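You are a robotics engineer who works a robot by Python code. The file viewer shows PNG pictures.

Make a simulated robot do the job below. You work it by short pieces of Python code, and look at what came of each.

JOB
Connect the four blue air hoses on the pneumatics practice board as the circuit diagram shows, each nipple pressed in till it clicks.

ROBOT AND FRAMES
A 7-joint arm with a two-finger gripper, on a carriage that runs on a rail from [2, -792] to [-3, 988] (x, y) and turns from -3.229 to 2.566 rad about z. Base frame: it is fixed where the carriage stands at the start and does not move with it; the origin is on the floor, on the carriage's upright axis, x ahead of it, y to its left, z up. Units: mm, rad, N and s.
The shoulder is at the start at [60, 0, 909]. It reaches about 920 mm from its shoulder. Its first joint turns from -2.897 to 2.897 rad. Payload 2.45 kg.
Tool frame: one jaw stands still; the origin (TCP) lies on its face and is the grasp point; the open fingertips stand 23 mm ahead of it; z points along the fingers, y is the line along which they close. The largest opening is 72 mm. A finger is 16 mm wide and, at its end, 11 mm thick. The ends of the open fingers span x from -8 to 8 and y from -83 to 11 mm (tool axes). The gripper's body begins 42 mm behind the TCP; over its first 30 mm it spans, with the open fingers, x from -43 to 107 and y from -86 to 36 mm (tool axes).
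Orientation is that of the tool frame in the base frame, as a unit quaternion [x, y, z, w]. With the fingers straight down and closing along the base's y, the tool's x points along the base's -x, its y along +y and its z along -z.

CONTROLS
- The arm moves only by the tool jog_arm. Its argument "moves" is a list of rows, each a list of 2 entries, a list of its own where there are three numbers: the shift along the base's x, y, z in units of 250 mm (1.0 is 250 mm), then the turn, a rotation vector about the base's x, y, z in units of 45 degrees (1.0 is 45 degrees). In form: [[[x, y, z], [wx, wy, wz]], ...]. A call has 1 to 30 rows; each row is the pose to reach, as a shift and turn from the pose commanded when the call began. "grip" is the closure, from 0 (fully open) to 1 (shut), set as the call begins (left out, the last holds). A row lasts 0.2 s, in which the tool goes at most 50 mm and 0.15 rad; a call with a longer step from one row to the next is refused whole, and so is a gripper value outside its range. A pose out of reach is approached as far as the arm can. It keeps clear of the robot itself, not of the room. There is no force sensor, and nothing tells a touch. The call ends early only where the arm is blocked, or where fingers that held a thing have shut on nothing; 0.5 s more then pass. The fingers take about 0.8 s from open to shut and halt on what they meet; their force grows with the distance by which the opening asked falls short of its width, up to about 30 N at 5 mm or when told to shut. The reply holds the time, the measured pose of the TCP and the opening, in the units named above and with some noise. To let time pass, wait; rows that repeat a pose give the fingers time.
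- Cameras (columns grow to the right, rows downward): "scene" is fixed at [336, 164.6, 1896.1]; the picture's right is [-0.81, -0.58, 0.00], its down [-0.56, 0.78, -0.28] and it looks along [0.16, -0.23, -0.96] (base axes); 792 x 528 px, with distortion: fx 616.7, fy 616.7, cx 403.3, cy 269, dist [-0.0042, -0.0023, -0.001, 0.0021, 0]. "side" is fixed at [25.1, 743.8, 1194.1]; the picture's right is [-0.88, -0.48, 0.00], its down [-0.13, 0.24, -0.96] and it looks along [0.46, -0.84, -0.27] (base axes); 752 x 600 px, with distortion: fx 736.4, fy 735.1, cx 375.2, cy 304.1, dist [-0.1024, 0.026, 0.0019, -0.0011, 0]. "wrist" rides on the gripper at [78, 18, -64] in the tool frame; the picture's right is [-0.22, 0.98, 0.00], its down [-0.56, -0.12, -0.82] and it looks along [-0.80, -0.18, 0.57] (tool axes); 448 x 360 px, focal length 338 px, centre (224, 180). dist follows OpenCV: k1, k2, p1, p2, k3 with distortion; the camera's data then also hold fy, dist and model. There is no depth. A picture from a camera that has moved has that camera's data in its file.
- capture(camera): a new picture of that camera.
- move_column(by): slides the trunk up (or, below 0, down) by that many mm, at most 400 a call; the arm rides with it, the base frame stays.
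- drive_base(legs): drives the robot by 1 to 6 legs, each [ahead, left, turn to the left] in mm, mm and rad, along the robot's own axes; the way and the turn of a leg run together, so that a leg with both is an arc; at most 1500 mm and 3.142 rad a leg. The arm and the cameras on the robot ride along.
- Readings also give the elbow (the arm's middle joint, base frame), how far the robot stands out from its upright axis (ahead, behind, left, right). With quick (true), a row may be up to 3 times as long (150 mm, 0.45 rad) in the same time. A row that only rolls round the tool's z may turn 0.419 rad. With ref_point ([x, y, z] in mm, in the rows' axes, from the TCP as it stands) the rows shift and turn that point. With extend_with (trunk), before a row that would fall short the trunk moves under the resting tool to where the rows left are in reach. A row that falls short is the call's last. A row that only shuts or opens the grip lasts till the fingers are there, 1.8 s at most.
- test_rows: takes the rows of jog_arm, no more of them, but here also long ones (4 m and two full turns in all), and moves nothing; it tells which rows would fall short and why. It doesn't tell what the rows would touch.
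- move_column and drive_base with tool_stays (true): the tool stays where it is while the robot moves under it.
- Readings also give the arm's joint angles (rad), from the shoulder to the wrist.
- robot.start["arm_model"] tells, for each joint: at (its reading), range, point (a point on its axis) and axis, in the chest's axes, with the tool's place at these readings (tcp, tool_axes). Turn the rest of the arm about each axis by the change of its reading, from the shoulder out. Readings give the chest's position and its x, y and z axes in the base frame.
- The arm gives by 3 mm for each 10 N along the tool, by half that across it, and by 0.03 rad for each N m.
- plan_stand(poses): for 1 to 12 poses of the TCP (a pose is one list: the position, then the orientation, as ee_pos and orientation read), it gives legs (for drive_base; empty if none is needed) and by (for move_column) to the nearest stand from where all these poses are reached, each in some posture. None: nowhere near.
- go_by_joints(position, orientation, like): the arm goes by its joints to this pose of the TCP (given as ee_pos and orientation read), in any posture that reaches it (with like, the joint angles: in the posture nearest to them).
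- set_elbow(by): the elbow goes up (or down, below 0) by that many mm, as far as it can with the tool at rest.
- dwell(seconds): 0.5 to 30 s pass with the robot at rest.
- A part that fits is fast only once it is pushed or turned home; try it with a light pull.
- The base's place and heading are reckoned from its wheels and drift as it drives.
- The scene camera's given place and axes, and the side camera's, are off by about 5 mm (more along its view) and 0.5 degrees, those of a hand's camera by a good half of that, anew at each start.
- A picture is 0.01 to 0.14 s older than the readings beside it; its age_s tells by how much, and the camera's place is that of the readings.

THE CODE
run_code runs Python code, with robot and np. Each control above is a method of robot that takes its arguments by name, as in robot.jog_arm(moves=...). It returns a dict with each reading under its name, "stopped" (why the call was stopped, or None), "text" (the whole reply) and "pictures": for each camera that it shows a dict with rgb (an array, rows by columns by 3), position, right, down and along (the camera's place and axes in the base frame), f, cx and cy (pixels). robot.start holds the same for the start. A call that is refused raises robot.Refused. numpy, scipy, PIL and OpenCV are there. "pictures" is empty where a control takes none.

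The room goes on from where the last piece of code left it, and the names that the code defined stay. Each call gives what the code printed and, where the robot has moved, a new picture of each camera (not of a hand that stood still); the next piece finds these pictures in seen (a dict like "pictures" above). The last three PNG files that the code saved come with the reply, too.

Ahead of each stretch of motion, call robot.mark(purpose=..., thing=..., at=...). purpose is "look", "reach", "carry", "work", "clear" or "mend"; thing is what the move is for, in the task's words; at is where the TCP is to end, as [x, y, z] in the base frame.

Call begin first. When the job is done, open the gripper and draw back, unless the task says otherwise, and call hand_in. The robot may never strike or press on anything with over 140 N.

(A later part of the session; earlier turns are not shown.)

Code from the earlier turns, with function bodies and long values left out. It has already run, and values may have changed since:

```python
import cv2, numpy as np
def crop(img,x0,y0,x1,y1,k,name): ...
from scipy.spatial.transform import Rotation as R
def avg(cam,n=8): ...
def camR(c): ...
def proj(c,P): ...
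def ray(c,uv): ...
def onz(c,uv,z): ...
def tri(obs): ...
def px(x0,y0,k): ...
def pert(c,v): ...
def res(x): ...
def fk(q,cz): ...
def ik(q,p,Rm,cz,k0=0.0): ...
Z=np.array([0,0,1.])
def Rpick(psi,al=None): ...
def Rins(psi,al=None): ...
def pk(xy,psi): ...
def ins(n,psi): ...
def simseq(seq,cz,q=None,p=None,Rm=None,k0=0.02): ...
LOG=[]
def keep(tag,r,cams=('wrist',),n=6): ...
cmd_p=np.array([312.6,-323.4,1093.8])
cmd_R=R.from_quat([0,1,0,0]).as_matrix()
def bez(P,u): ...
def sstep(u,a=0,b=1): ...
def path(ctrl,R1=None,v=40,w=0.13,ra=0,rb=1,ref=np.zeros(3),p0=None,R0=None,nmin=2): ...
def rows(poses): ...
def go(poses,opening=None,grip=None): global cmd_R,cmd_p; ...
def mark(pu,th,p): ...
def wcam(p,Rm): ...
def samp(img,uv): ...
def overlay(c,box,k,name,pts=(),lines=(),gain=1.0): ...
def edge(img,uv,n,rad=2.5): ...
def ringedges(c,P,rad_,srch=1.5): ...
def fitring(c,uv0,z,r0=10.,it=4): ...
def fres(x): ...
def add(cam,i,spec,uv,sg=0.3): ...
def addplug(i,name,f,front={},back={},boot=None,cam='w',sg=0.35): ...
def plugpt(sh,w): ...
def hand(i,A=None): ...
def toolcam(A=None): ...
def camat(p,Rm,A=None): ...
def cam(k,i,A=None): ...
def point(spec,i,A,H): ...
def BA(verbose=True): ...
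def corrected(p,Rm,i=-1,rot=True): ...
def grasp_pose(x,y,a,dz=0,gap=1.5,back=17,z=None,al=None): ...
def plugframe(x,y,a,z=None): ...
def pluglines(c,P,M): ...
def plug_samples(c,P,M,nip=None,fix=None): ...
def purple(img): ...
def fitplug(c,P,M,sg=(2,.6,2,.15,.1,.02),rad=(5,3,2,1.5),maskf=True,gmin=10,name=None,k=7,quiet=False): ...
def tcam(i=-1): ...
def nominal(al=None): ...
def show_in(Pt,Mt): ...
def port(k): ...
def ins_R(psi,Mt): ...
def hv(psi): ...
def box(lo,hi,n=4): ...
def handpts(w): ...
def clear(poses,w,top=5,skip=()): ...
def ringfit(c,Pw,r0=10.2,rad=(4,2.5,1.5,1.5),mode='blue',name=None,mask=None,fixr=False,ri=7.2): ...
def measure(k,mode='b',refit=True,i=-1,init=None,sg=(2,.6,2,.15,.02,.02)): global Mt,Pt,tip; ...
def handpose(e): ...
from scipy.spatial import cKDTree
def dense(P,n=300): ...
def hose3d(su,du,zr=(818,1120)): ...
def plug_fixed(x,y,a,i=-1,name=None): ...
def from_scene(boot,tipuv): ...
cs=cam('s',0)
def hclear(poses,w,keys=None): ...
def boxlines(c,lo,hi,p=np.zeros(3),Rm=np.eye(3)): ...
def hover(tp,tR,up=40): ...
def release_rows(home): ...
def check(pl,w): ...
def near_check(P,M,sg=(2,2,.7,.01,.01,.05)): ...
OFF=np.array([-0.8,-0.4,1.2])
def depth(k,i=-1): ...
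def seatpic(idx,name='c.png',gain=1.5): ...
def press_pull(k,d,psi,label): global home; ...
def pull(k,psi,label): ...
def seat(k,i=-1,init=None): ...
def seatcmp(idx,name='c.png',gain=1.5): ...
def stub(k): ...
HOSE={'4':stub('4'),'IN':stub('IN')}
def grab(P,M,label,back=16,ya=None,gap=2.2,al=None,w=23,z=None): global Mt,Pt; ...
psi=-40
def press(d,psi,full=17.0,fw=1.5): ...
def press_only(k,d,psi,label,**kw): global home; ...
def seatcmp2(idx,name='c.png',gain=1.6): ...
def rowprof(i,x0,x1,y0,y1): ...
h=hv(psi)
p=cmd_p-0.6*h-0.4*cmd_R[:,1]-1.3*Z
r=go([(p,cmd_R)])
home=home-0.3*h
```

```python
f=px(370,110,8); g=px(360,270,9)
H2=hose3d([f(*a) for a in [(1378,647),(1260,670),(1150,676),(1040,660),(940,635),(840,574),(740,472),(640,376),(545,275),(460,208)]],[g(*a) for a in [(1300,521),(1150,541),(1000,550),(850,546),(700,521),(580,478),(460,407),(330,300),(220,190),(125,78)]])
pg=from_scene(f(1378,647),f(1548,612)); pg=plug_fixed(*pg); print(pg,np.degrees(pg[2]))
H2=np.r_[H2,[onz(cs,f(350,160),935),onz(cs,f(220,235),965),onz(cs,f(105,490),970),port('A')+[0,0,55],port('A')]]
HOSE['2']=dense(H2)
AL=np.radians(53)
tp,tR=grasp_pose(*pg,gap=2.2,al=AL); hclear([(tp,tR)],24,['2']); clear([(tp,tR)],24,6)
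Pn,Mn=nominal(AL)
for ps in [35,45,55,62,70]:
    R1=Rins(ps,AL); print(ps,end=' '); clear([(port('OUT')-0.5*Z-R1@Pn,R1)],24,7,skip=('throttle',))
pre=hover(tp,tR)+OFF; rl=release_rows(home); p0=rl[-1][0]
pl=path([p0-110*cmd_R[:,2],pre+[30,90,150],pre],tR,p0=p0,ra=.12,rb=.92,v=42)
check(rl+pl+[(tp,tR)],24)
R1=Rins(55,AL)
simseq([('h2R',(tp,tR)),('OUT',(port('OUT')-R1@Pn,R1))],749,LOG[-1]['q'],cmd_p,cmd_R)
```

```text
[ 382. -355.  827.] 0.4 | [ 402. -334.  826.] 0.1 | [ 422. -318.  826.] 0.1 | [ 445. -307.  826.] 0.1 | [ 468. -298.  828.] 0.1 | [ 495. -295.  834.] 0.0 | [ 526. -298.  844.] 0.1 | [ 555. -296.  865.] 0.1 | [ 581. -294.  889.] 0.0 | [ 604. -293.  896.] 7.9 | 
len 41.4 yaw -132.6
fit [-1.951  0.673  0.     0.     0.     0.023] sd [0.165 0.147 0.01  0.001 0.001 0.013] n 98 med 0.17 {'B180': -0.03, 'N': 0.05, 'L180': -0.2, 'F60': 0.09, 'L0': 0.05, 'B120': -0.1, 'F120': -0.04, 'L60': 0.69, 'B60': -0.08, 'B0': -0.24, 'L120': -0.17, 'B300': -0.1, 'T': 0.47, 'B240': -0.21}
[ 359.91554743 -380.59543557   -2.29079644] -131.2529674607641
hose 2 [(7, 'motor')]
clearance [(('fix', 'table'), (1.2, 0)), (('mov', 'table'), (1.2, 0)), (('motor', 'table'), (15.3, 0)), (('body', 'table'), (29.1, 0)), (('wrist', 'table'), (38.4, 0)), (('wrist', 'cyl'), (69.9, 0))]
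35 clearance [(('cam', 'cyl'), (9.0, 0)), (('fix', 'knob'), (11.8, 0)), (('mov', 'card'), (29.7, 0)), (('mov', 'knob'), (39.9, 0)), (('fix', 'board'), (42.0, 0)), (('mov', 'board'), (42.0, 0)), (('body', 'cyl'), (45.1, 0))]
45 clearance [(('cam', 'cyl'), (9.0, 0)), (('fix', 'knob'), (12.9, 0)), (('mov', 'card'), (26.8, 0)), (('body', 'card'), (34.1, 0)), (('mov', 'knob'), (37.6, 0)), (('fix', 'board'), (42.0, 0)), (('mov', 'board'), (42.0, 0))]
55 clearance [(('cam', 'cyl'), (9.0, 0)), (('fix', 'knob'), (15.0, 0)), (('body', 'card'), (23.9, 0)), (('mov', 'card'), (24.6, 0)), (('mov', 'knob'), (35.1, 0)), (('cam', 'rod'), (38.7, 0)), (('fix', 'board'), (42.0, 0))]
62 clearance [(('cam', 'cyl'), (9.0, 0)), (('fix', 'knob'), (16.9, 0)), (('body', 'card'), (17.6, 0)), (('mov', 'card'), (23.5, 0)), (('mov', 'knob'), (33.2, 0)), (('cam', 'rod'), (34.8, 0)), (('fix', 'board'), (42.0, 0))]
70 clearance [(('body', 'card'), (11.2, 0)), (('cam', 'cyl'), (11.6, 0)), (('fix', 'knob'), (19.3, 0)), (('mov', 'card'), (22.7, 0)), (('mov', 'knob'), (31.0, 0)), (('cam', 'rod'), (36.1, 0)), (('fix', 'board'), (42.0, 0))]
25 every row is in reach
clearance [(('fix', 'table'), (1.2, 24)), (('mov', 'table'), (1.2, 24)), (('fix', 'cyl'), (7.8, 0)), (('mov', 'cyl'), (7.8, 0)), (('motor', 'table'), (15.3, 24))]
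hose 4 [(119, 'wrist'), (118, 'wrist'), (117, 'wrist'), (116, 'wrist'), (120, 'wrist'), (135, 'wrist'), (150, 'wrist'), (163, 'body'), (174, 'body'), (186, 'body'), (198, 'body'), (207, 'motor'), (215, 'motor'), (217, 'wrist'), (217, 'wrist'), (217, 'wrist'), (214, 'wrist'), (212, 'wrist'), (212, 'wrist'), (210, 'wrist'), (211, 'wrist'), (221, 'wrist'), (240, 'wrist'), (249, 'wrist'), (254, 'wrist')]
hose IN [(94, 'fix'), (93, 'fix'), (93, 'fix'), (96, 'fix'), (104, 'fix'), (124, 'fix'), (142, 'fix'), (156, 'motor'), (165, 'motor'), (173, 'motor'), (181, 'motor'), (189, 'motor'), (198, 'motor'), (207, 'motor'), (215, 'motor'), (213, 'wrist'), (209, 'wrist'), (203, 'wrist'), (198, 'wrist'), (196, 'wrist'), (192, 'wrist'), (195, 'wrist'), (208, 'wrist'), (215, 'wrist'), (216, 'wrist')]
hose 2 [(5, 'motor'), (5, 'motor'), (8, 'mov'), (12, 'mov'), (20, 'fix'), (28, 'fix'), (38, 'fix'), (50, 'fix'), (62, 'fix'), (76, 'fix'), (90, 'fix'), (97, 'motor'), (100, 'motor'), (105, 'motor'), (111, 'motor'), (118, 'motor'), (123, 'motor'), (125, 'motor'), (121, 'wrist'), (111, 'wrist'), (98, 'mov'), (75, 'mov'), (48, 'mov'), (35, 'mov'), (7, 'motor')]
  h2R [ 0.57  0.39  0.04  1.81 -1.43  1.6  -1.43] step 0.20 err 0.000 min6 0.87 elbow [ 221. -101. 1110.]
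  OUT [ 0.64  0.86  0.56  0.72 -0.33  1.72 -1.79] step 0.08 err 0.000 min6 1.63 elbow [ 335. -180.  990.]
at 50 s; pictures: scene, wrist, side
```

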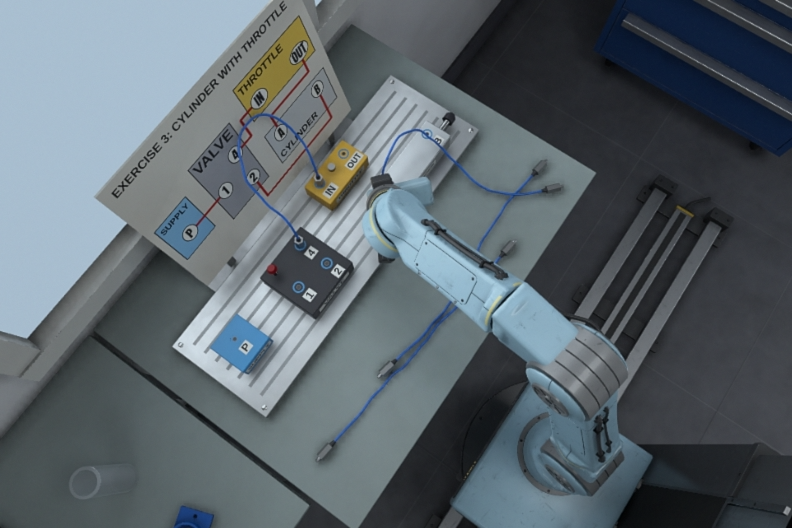

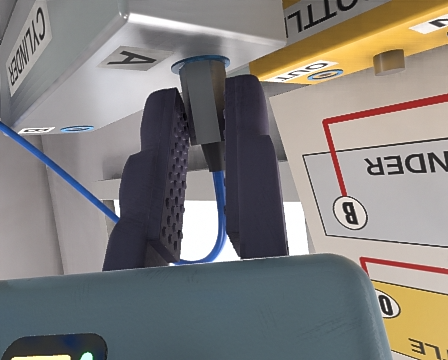

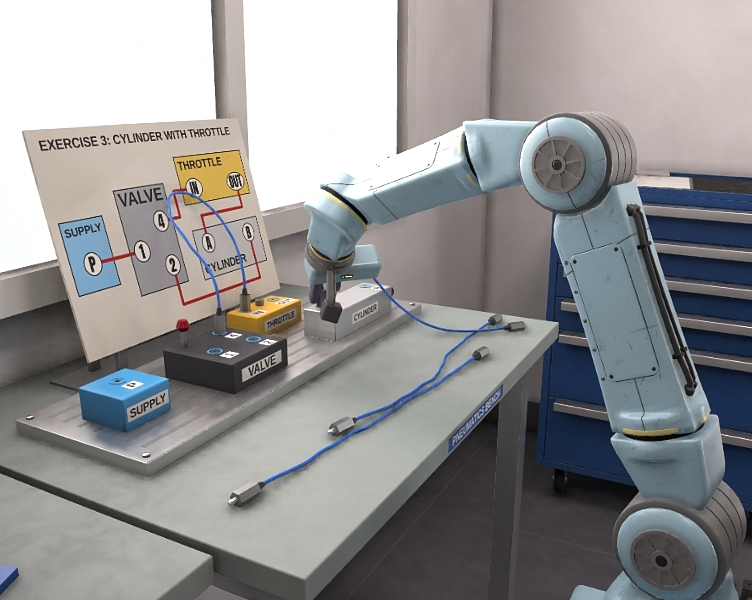

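```python
mark('clear','let go of the nipple in cylinder port A',pl[1][0])
r=go(rl+pl[:2],opening=24)
mark('reach','second blue air hose, other nipple',pre)
r=go(pl[2:]); e=keep('pre4',r,('wrist','side','scene'))
P,M=fitplug(cam('w',len(LOG)-1),*plugframe(*pg),sg=(3,3,.5,.01,.01,.1),name='a.png'); print(P,np.degrees(np.arctan2(M[1,0],M[0,0])))
def standing(k,i=-1,yaw=0):
    M=R.from_rotvec([0,0,np.radians(yaw)]).as_matrix()@np.array([[0,0,-1.],[0,-1,0],[-1,0,0]]).T; return port(k)-0.3*Z,M
c=cam('d',len(LOG)-1); overlay(c,(200,260,345,345),10,'b.png',lines=sum([pluglines(c,*standing(k,yaw=y)) for k,y in[('4',-25),('IN',3),('A',-40)]],[]))
```

```text
pre4 27 stop None t 56.0 p [ 366.5 -342.3  881.1] p-cmd [-0.62 -1.06 -1.39] rot [ 0.0007  0.0026 -0.0067] w 23.9 q [ 0.438  0.328 -0.112  1.77  -1.388  1.648 -1.553] chest [  1.5   1.5 748.3]
   cam in tool [ 78.58  16.14 -64.49] [-0.7995 -0.1793  0.5733]
fit [ 0.385  0.661  0.458 -0.     0.002  0.014] sd [0.113 0.132 0.488 0.006 0.008 0.003] n 101 med 0.11 {'B180': 0.08, 'F0': 0.05, 'N': -0.14, 'L180': -0.09, 'F60': -0.08, 'L0': -0.01, 'B120': 0.12, 'F120': -0.23, 'L60': -0.0, 'B60': -0.03, 'B0': 0.56, 'L120': -0.04, 'B300': -0.25, 'T': 0.06}
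[ 360.34071622 -381.47783286  827.52886406] -130.44295954200177
at 56 s; pictures: scene, wrist, side, a.png, b.png
```

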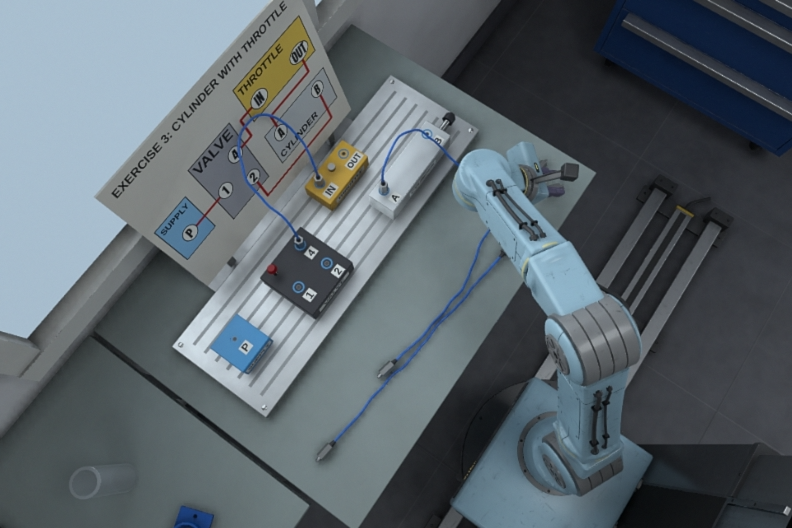

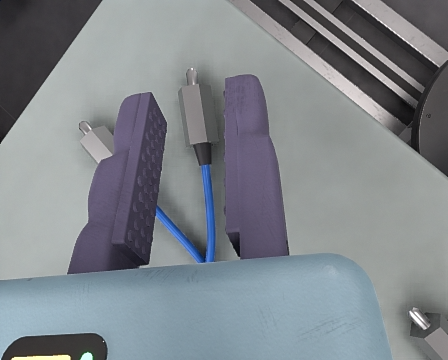

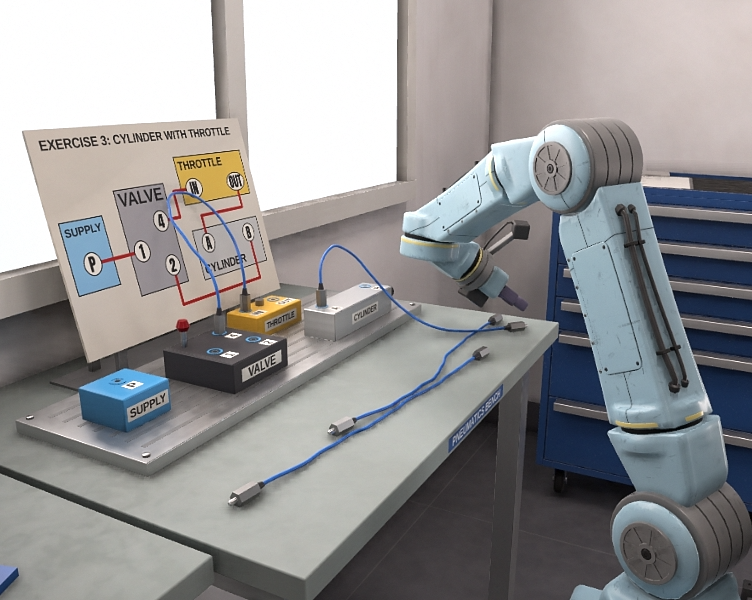

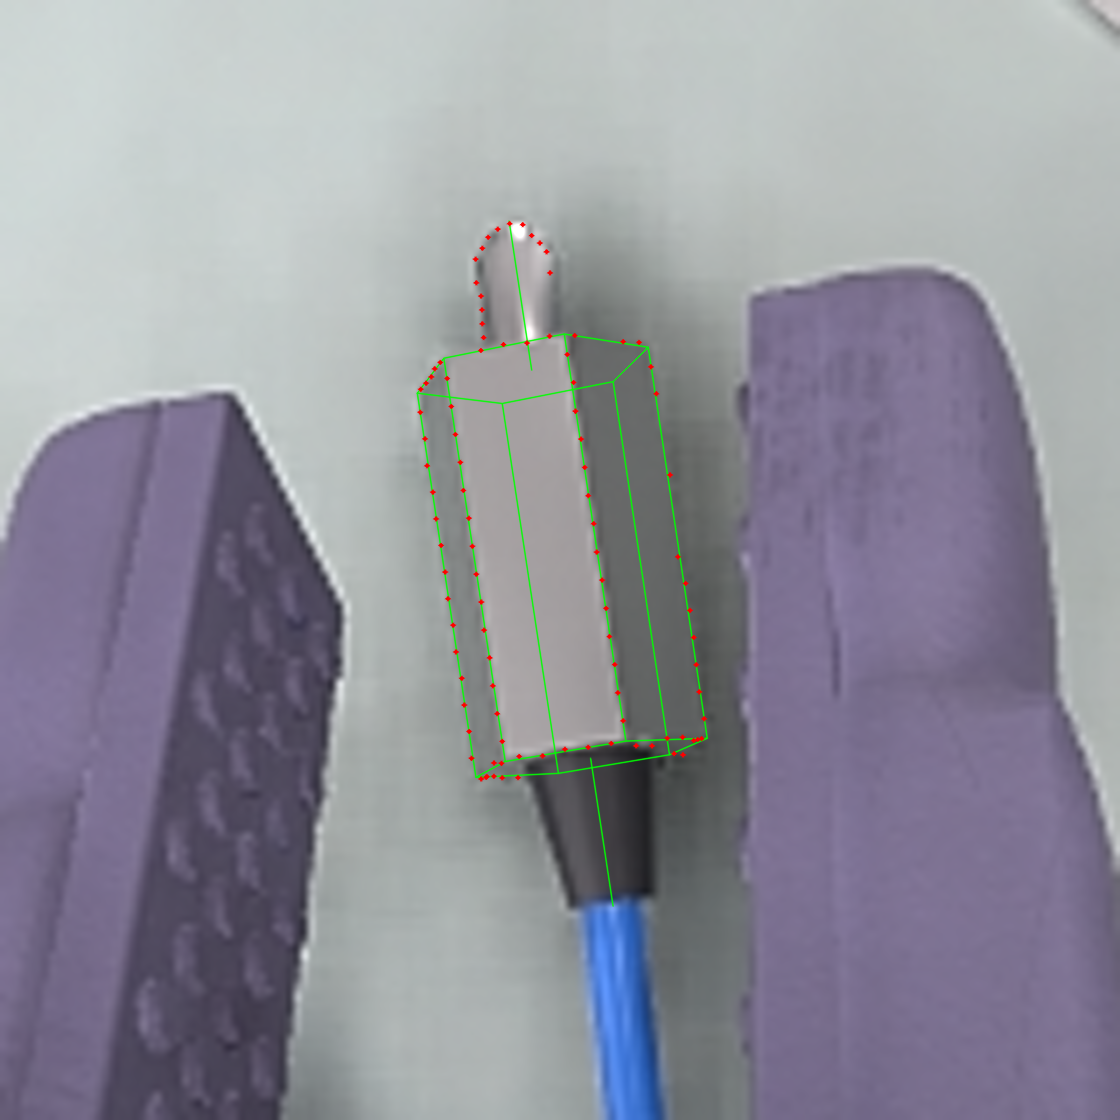

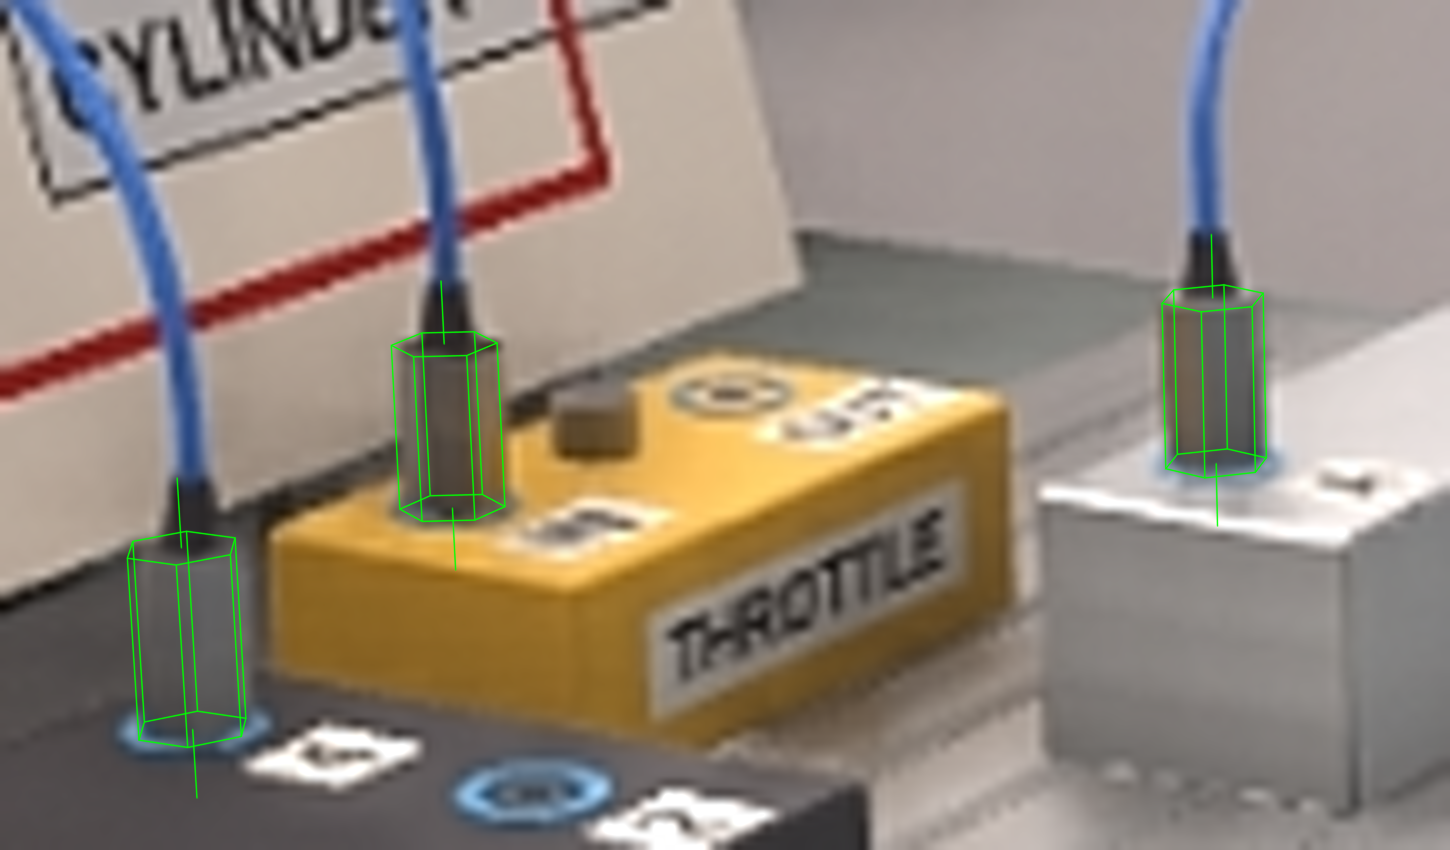

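```python
grab(P,M,'second blue air hose, other nipple',back=16.5,al=AL,w=24)
```

```text
clearance [(('wrist', 'cyl'), (71.6, 0)), (('body', 'board'), (76.8, 0)), (('wrist', 'board'), (83.1, 0)), (('motor', 'board'), (97.1, 0)), (('body', 'cyl'), (99.7, 0))]
g 28 stop None t 57.2 p [ 371.4 -352.9  841.3] p-cmd [ 0.27 -1.2  -0.96] rot [ 0.0006 -0.0014 -0.0052] w 23.9 q [ 0.459  0.387 -0.105  1.813 -1.372  1.543 -1.442] chest [  1.5   1.5 748.3]
   cam in tool [ 78.94  17.59 -64.41] [-0.7977 -0.1775  0.5764]
centre [ -3.99 -10.21  18.07] tip [ 11.92 -10.28  39.57] alpha 53.49 side -0.16
shift to ideal [ 1.24 -0.88  0.12]
c 29 stop None t 57.6 p [ 372.6 -353.1  840.4] p-cmd [ 0.55 -0.14 -1.58] rot [ 0.0006 -0.0014 -0.0052] w 14.8 q [ 0.459  0.389 -0.105  1.808 -1.372  1.545 -1.443] chest [  1.5   1.5 748.2]
   cam in tool [ 79.38  17.21 -65.15] [-0.7994 -0.1775  0.5739]
fit [ 0.528  0.275  0.467 -0.005  0.022 -0.004] sd [0.141 0.129 0.522 0.007 0.012 0.004] n 73 med 0.13 {'F0': 0.11, 'N': 0.06, 'F60': 0.3, 'L0': -0.06, 'F120': -0.2, 'L60': 0.05, 'B60': 0.02, 'B0': -0.26, 'L120': -0.04, 'T': 0.05}
centre [-3.31 -7.58 18.39] tip [12.32 -7.48 40.1 ] alpha 54.25 side 0.21
at 58 s; pictures: scene, wrist, side, a.png
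```

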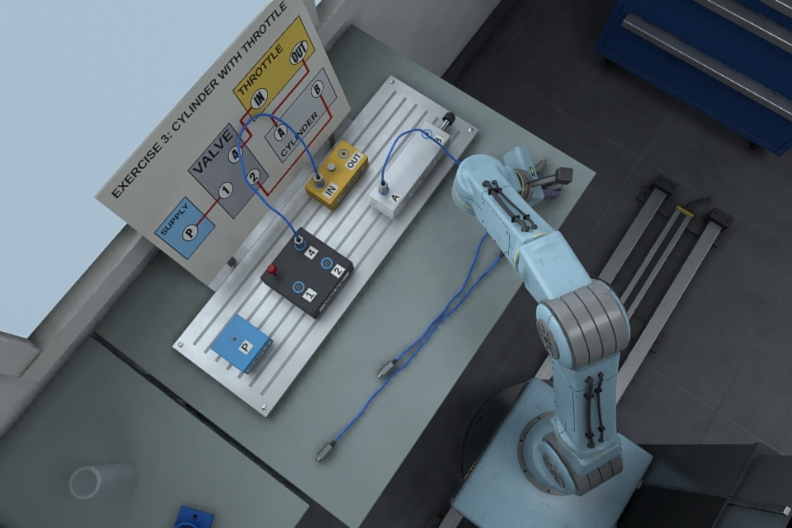

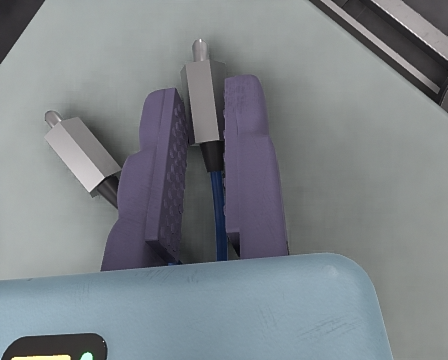

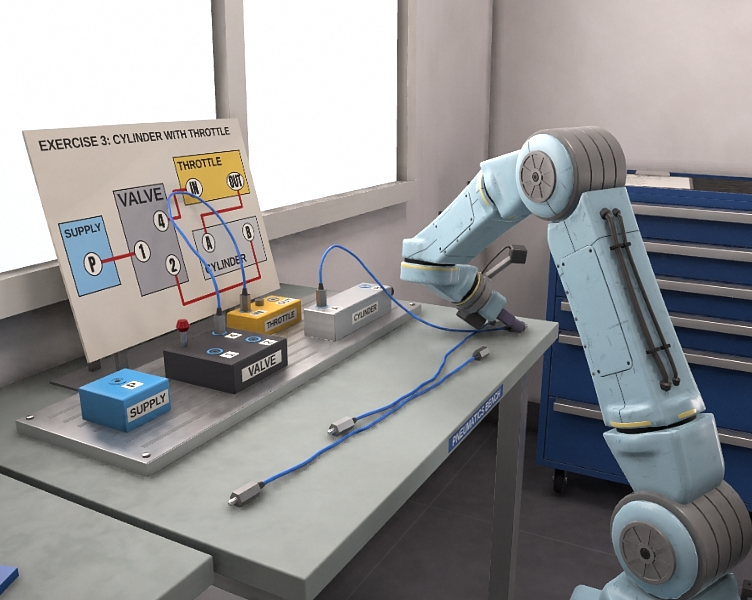

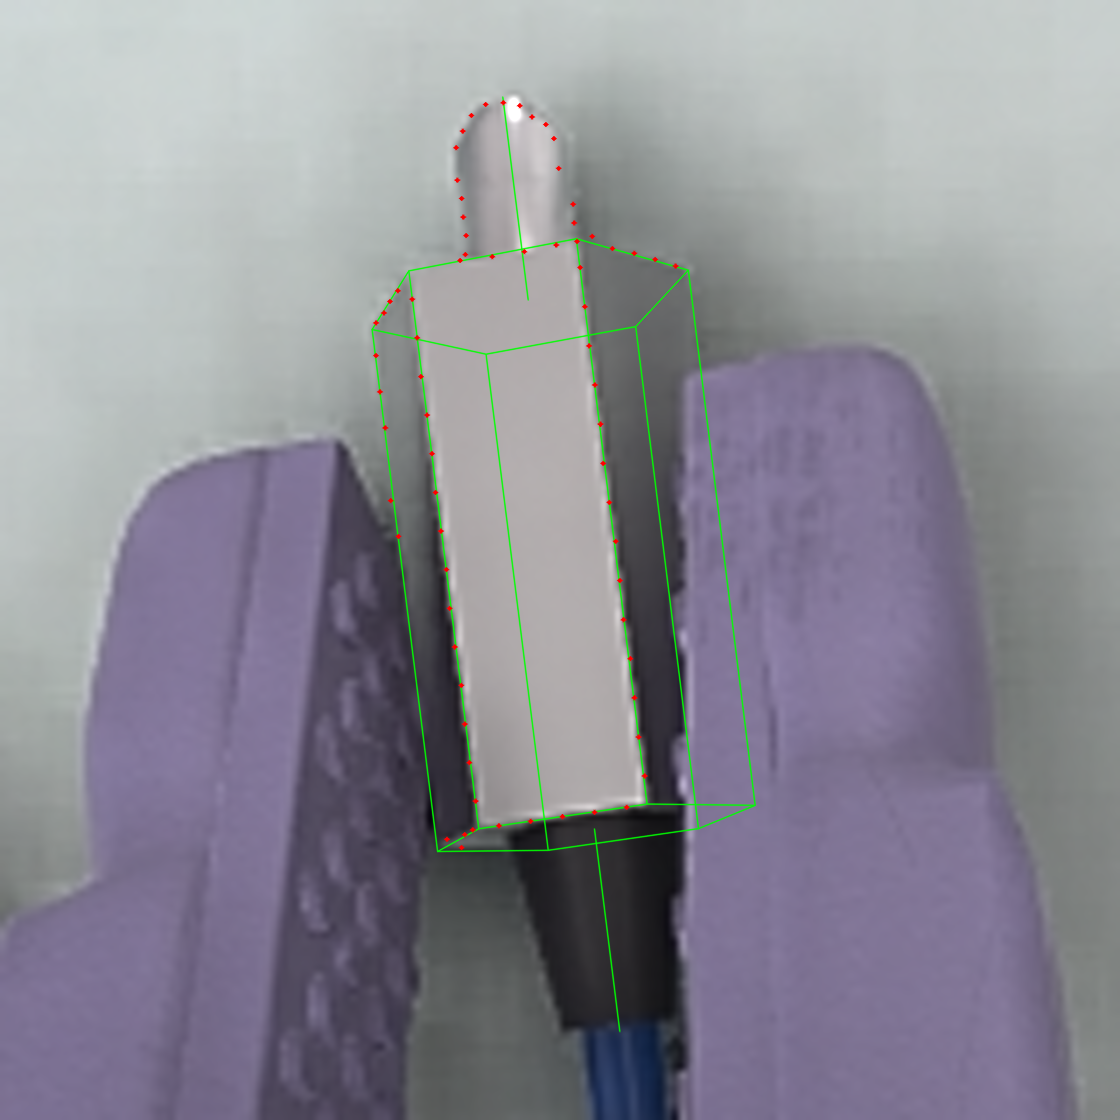

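```python
HOSE={k:stub(k) for k in['4','IN','A']}
Pt,Mt=fitplug(tcam(),*nominal(np.radians(53.3)),sg=(2,.6,.5,.15,.008,.03)); show_in(Pt,Mt)
tip=Pt+9.5*Mt[:,0]; psi=50; R1=ins_R(psi,Mt); t0=cmd_p+cmd_R@tip
OFF=np.array([-0.2,0.8,0.7]); goal=port('OUT')+4.5*Z+OFF
pl=path([t0+[10,5,160],np.array([640,-400,1000.]),goal+[-3,-12,75],goal],R1,ref=tip,ra=0.05,rb=0.6,v=35,w=0.12)
print([(p+Rm@tip).round().tolist() for p,Rm in pl])
assert check(pl[1:],15)>10; clear([(port('OUT')-0.5*Z-R1@Pt,R1)],24)
mark('carry','second blue air hose, nipple to throttle OUT',pl[-1][0])
r=go(pl); e=keep('b4',r,('wrist','side','scene'))
uv,d1,d2_=measure('OUT',mode='blue',init=(Pt,Mt),sg=(2,.6,1,.15,.02,.03))
```

```text
fit [ 0.654  0.378  0.028 -0.004  0.005 -0.007] sd [0.094 0.093 0.338 0.007 0.008 0.003] n 72 med 0.15 {'F0': 0.11, 'N': 0.06, 'F60': 0.17, 'L0': -0.0, 'F120': -0.16, 'L60': 0.1, 'B60': 0.02, 'B0': -0.24, 'L120': -0.06, 'T': 0.16}
centre [-3.59 -7.68 18.76] tip [12.28 -7.5  40.29] alpha 53.61 side 0.38
[[354.0, -387.0, 843.0], [363.0, -387.0, 869.0], [379.0, -386.0, 895.0], [396.0, -384.0, 912.0], [414.0, -382.0, 926.0], [432.0, -379.0, 936.0], [451.0, -376.0, 944.0], [469.0, -371.0, 951.0], [488.0, -366.0, 957.0], [507.0, -360.0, 961.0], [527.0, -353.0, 964.0], [548.0, -345.0, 966.0], [570.0, -334.0, 967.0], [594.0, -321.0, 966.0], [622.0, -301.0, 962.0], [649.0, -280.0, 955.0], [672.0, -257.0, 945.0], [691.0, -232.0, 932.0], [707.0, -208.0, 913.0], [715.0, -191.0, 892.0], [716.0, -186.0, 877.0]]
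20 would fall short: row 16 (row 16: the arm is stretched; short by 10.0 mm and 0.0 rad; another posture of the arm reaches the last pose; with extend_with the robot looks for a place from which the rows are in reach)
clearance [(('fix', 'throttle'), (22.0, 19)), (('mov', 'throttle'), (22.2, 19)), (('fix', 'knob'), (24.3, 19)), (('cam', 'cyl'), (26.3, 19)), (('body', 'card'), (33.5, 19))]
hose 4 [(251, 'wrist'), (257, 'wrist'), (272, 'wrist'), (290, 'wrist'), (308, 'wrist'), (326, 'wrist'), (342, 'wrist'), (344, 'motor'), (341, 'motor'), (338, 'motor'), (335, 'motor'), (328, 'fix'), (311, 'fix'), (288, 'fix'), (262, 'fix'), (237, 'fix'), (213, 'fix'), (190, 'fix'), (174, 'fix'), (169, 'fix')]
hose IN [(211, 'wrist'), (214, 'wrist'), (227, 'wrist'), (241, 'wrist'), (257, 'wrist'), (272, 'wrist'), (282, 'motor'), (279, 'motor'), (273, 'motor'), (268, 'motor'), (261, 'motor'), (248, 'fix'), (226, 'fix'), (197, 'fix'), (166, 'fix'), (135, 'fix'), (105, 'fix'), (77, 'fix'), (58, 'fix'), (53, 'fix')]
hose A [(94, 'wrist'), (98, 'wrist'), (116, 'wrist'), (135, 'wrist'), (155, 'wrist'), (174, 'motor'), (175, 'motor'), (171, 'motor'), (168, 'motor'), (165, 'motor'), (162, 'motor'), (151, 'fix'), (134, 'fix'), (115, 'fix'), (97, 'fix'), (85, 'fix'), (70, 'body'), (58, 'wrist'), (48, 'wrist'), (45, 'wrist')]
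Traceback (most recent call last):
  File "code44", line 8, in <module>
    assert check(pl[1:],15)>10; clear([(port('OUT')-0.5*Z-R1@Pt,R1)],24)
           ~~~~~^^^^^^^^^^^
  File "code26", line 8, in check
    t_=robot.test_rows(moves=rows(pl))['text']; print(len(pl),t_); m=clear(pl,w); hclear(pl,w); assert 'every row' in t_; return m
                                                                                                       ^^^^^^^^^^^^^^^^^
AssertionError
at 58 s; pictures: scene, wrist, side
```

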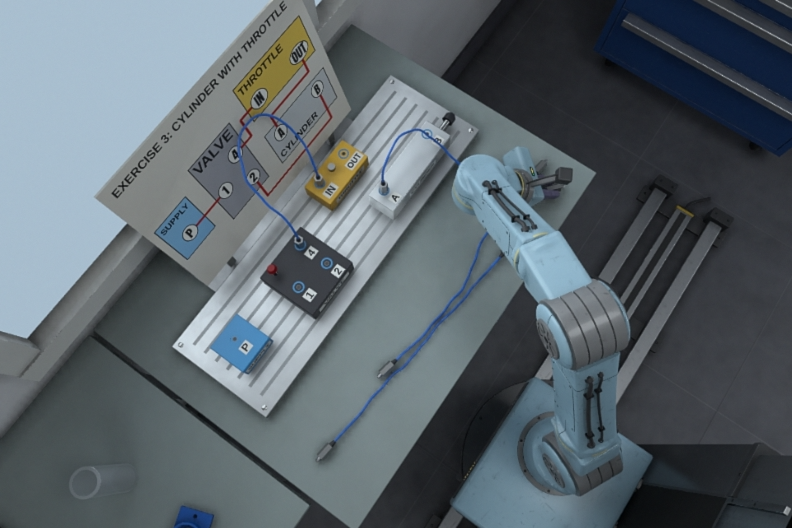

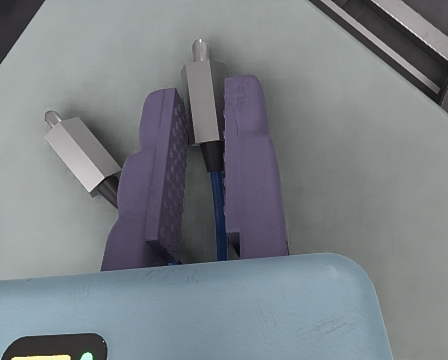

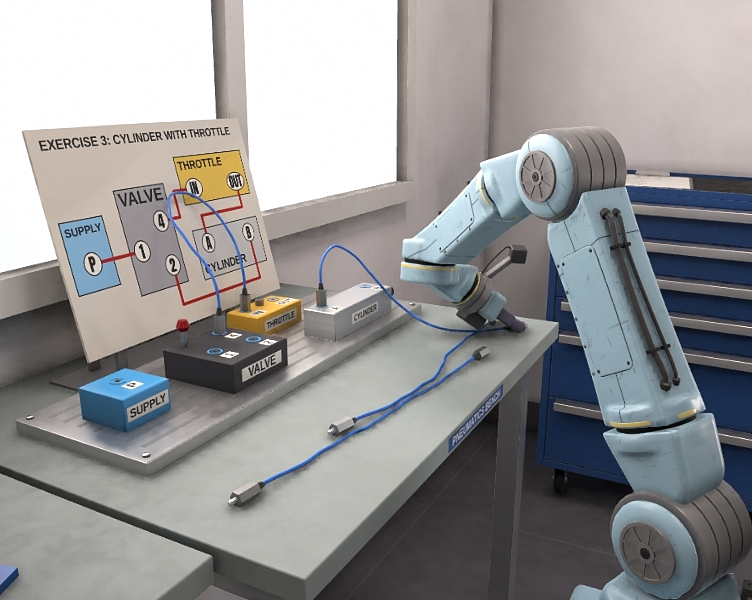

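```python
def simq(pl):
    q=LOG[-1]['q'].copy(); Q=[]
    for p,Rm in pl: q,e_=ik(q,p,Rm,749); Q.append(q)
    return np.array(Q)
psi=42; R1=ins_R(psi,Mt)
pl=path([t0+[15,10,150],np.array([610,-365,945.]),goal+[-8,-14,50],goal],R1,ref=tip,ra=0.04,rb=0.55,v=33,w=0.12)
print([(p+Rm@tip).round().tolist() for p,Rm in pl]); Q=simq(pl); print(Q[:,3].round(2),Q[-1].round(2))
print(clear(pl[1:],15)); hclear(pl,15,['A']); clear([(port('OUT')-0.5*Z-R1@Pt,R1)],24)
pts=fk(Q[-1],749)[3]; print(pts.round()); print(cKDTree(HOSE['A']+[0,0,60]).query(np.linspace(pts[4],pts[5],20))[0].min())
```

```text
[[355.0, -387.0, 842.0], [364.0, -384.0, 866.0], [378.0, -382.0, 886.0], [392.0, -379.0, 899.0], [407.0, -375.0, 909.0], [422.0, -371.0, 917.0], [438.0, -367.0, 923.0], [454.0, -363.0, 928.0], [470.0, -357.0, 931.0], [488.0, -351.0, 934.0], [506.0, -344.0, 936.0], [525.0, -336.0, 937.0], [547.0, -326.0, 938.0], [572.0, -313.0, 937.0], [602.0, -295.0, 934.0], [629.0, -277.0, 929.0], [654.0, -257.0, 923.0], [677.0, -235.0, 915.0], [698.0, -212.0, 904.0], [712.0, -193.0, 889.0], [716.0, -186.0, 877.0]]
[1.78 1.7  1.59 1.49 1.39 1.3  1.22 1.14 1.08 1.02 0.99 0.96 0.95 0.95 0.93 0.88 0.85 0.82 0.82 0.85 0.89] [ 0.51  0.71  0.17  0.89  0.03  1.52 -1.65]
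clearance [(('fix', 'throttle'), (22.0, 19)), (('mov', 'throttle'), (22.2, 19)), (('fix', 'knob'), (22.9, 19)), (('cam', 'cyl'), (26.3, 19)), (('mov', 'knob'), (36.5, 19))]
22.0
hose A [(97, 'wrist'), (95, 'wrist'), (102, 'wrist'), (119, 'wrist'), (136, 'wrist'), (155, 'wrist'), (172, 'wrist'), (178, 'motor'), (175, 'motor'), (170, 'motor'), (166, 'motor'), (161, 'motor'), (152, 'fix'), (132, 'fix'), (109, 'fix'), (89, 'fix'), (76, 'body'), (61, 'body'), (48, 'wrist'), (39, 'wrist'), (37, 'wrist')]
clearance [(('fix', 'throttle'), (6.8, 0)), (('mov', 'throttle'), (7.1, 0)), (('cam', 'cyl'), (11.1, 0)), (('fix', 'knob'), (12.5, 0)), (('mov', 'card'), (28.1, 0))]
[[  60.    0.  581.]
 [  60.    0.  749.]
 [ 129.  -39.  841.]
 [ 320. -137. 1032.]
 [ 415. -179. 1068.]
 [ 620. -261. 1063.]
 [ 651. -233. 1006.]]
83.76653274874704
at 58 s; pictures: none, as the robot has not moved
```

```python
t_=robot.test_rows(moves=rows(pl))['text']; print(t_); assert 'every row' in t_
mark('carry','second blue air hose, nipple to throttle OUT',pl[-1][0])
r=go(pl[:16]); rest=pl[16:]; e=keep('m4',r,('wrist','side','scene'))
```

```text
every row is in reach
m4 30 stop None t 61.3 p [ 613.  -281.2  970.6] p-cmd [-0.01 -0.89  1.73] rot [-0.0038  0.0022  0.0021] w 14.0 q [ 0.731  0.63   0.209  0.876 -0.065  1.775 -1.866] chest [  0.3  -0.9 747.2]
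   cam in tool [ 78.61  18.83 -63.21] [-0.7996 -0.1794  0.573 ]
at 61 s; pictures: scene, wrist, side
```

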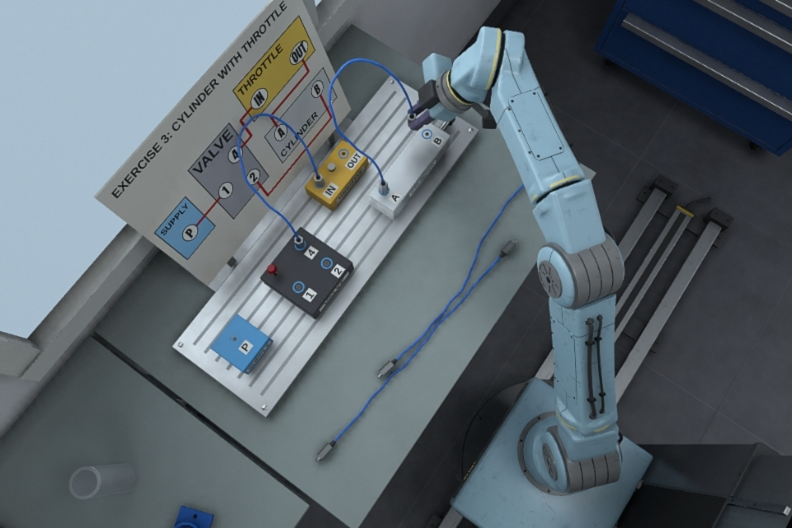

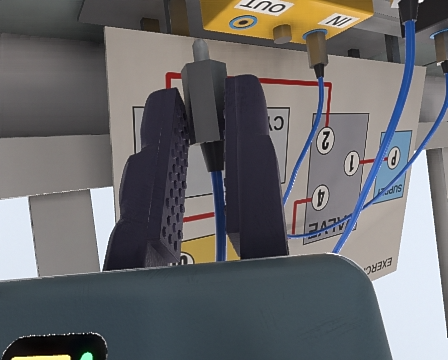

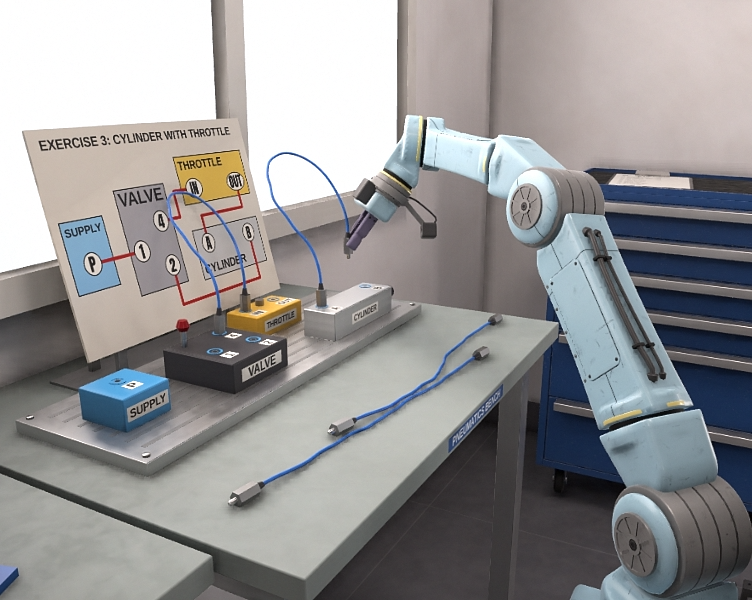

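```python
Pt,Mt=fitplug(tcam(),Pt,Mt,sg=(2,.6,1,.15,.02,.03)); show_in(Pt,Mt)
tip=Pt+9.5*Mt[:,0]; tR=ins_R(psi,Mt); p1=goal-tR@tip
pl=path([p1+[-12,-16,35],p1],tR,v=30); assert clear(pl,15)>10
mark('carry','second blue air hose, nipple to throttle OUT',p1)
r=go(pl); e=keep('b4',r,('wrist','side'))
uv,d1,d2_=measure('OUT',mode='blue',init=(Pt,Mt),sg=(2,.6,1,.15,.02,.03))
```

```text
fit [ 0.224 -0.071 -0.528  0.005 -0.024 -0.004] sd [0.096 0.076 0.301 0.007 0.01  0.003] n 75 med 0.12 {'F0': 0.15, 'N': -0.06, 'L180': 0.05, 'F60': -0.1, 'L0': -0.07, 'B120': 1.22, 'F120': 0.1, 'L60': 0.07, 'B60': 0.66, 'B0': -0.1, 'L120': -0.08, 'T': -0.1}
centre [-3.88 -7.6  19.25] tip [12.5  -7.31 40.4 ] alpha 52.24 side 0.64
clearance [(('fix', 'throttle'), (22.0, 6)), (('mov', 'throttle'), (22.3, 6)), (('cam', 'cyl'), (23.0, 6)), (('fix', 'knob'), (23.3, 6)), (('mov', 'knob'), (37.1, 6))]
b4 31 stop None t 63.2 p [ 701.8 -190.7  916.5] p-cmd [ 1.7  -0.76  0.01] rot [ 0.0017 -0.0013 -0.0038] w 14.0 q [ 0.536  0.707  0.216  0.909  0.035  1.485 -1.641] chest [  0.4  -0.8 747.2]
   cam in tool [ 77.81  17.91 -65.5 ] [-0.7991 -0.1786  0.574 ]
fit [-0.09  -0.093  0.327 -0.004  0.011  0.004] sd [0.079 0.073 0.293 0.006 0.007 0.003] n 78 med 0.11 {'F0': -0.03, 'N': 0.07, 'L180': 0.12, 'F60': 0.03, 'L0': -0.06, 'F120': -0.06, 'L60': 0.05, 'B60': 0.19, 'B0': -0.15, 'L120': -0.0, 'T': 0.1}
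centre [-3.68 -7.51 18.98] tip [12.47 -7.31 40.3 ] alpha 52.86 side 0.43
tip [ 717.57 -186.58  877.92] axis [ 0.011  0.004 -1.   ] port-tip by pose [-1.05  0.02 -5.88]
ring [ 0.04  1.31  0.26 -0.58] dist 126.8 n 83 rms 0.23 uv [199.33  24.95]
port-tip by ring [-0.42  0.44 -4.78]
ring [ 0.04  1.31  0.   -0.59] dist 126.8 n 82 rms 0.23 uv [199.34  24.95]
port-tip by ray [-0.63  0.32 -4.68]
at 64 s; pictures: scene, wrist, side, a.png, b.png
```

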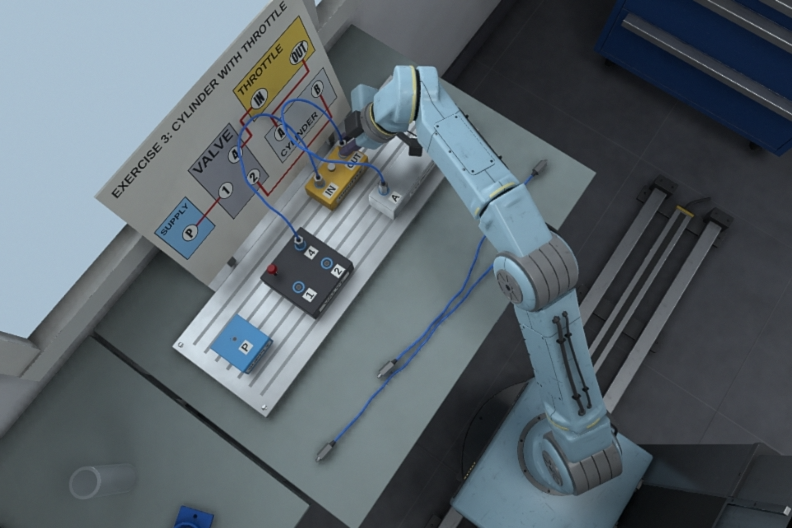

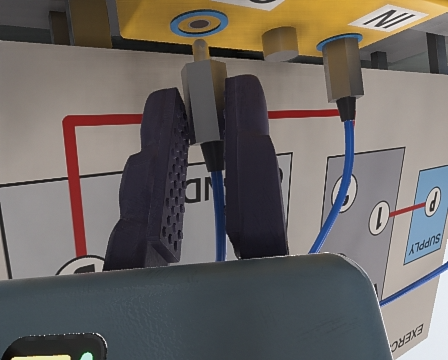

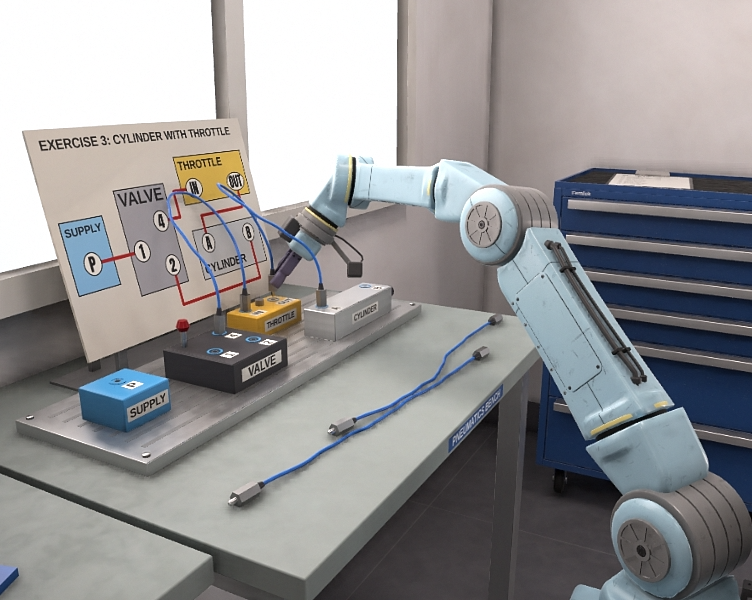

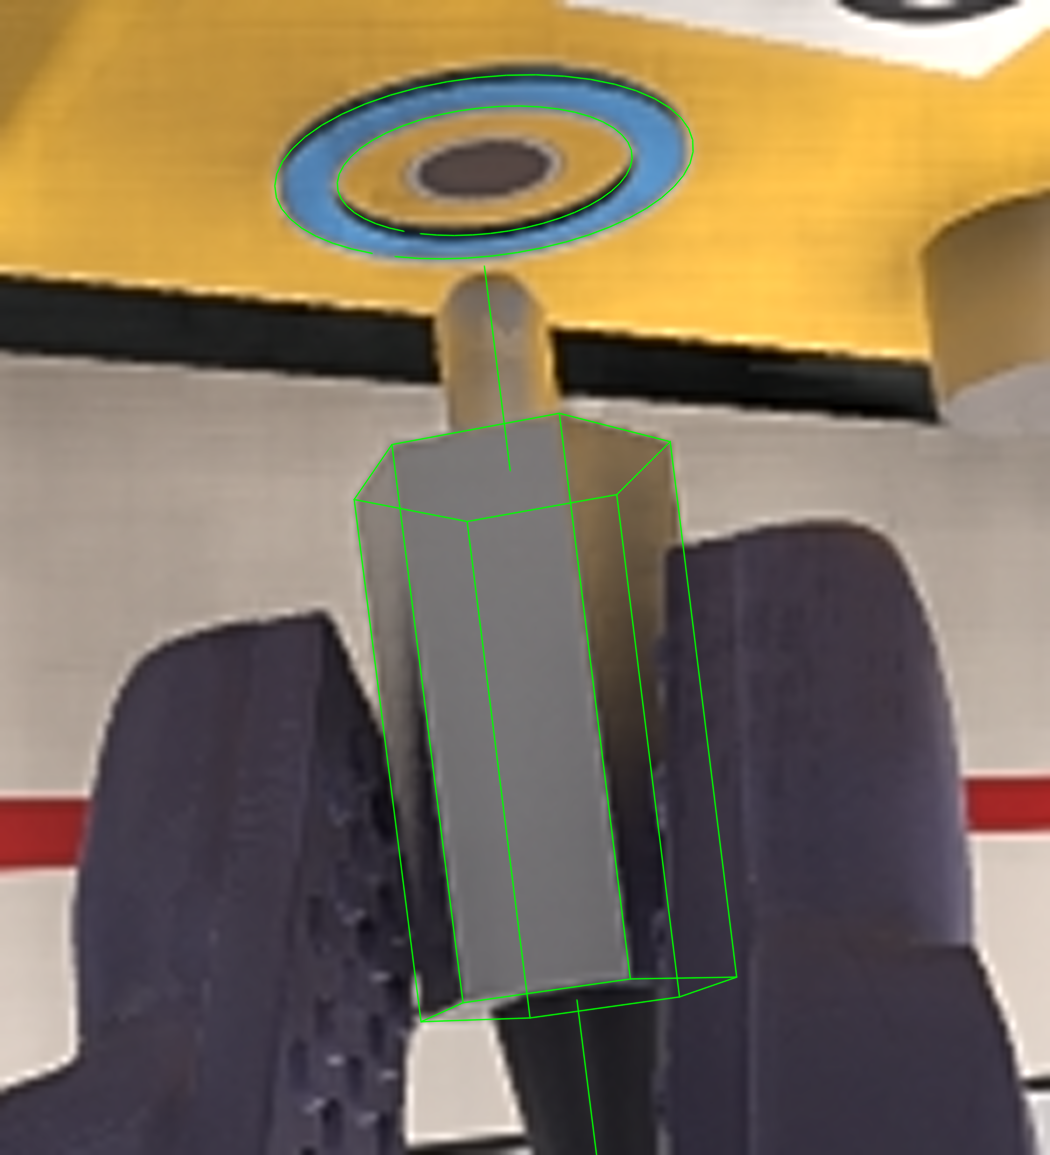

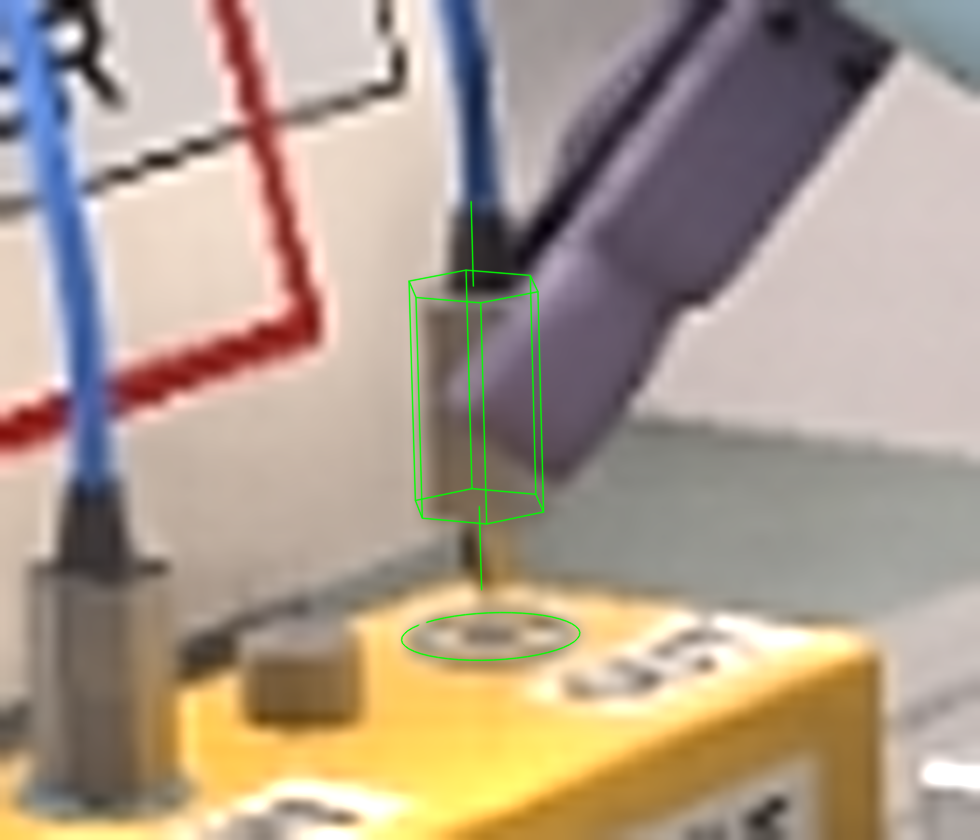

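```python
add('w',31,('pt','OUT'),uv,.25)
d=np.array([-0.5,0.35,-4.8])
pl=press(d,psi,full=17.5,fw=1.1); home=cmd_p+d-10.3*Z
mark('work','press the nipple into throttle OUT',pl[-1][0])
r=go(pl); keep('press',r,('wrist',)); print('port-tip',depth('OUT').round(2)); seat('OUT'); seatcmp2([17,19,-1])
```

```text
press 32 stop None t 65.2 p [ 698.6 -189.2  901.6] p-cmd [-1.81 -0.35  7.41] rot [ 0.0008 -0.0131 -0.0012] w 14.0 q [ 0.55   0.695  0.227  0.984  0.079  1.403 -1.649] chest [ -0.1  -0.7 747.3]
   cam in tool [ 79.42  16.74 -64.26] [-0.7998 -0.1822  0.5718]
port-tip [ 0.69 -0.27  9.49]
centre [-2.53 -7.08 18.52] tip [14.32 -6.95 39.3 ] alpha 50.96 side 0.28
   front [-2.49 -0.65 -0.36] axis [ 0.002 -0.02  -1.   ] cmd-act [ 1.35  1.5  -7.29]
at 66 s; pictures: scene, wrist, side, c.png
```

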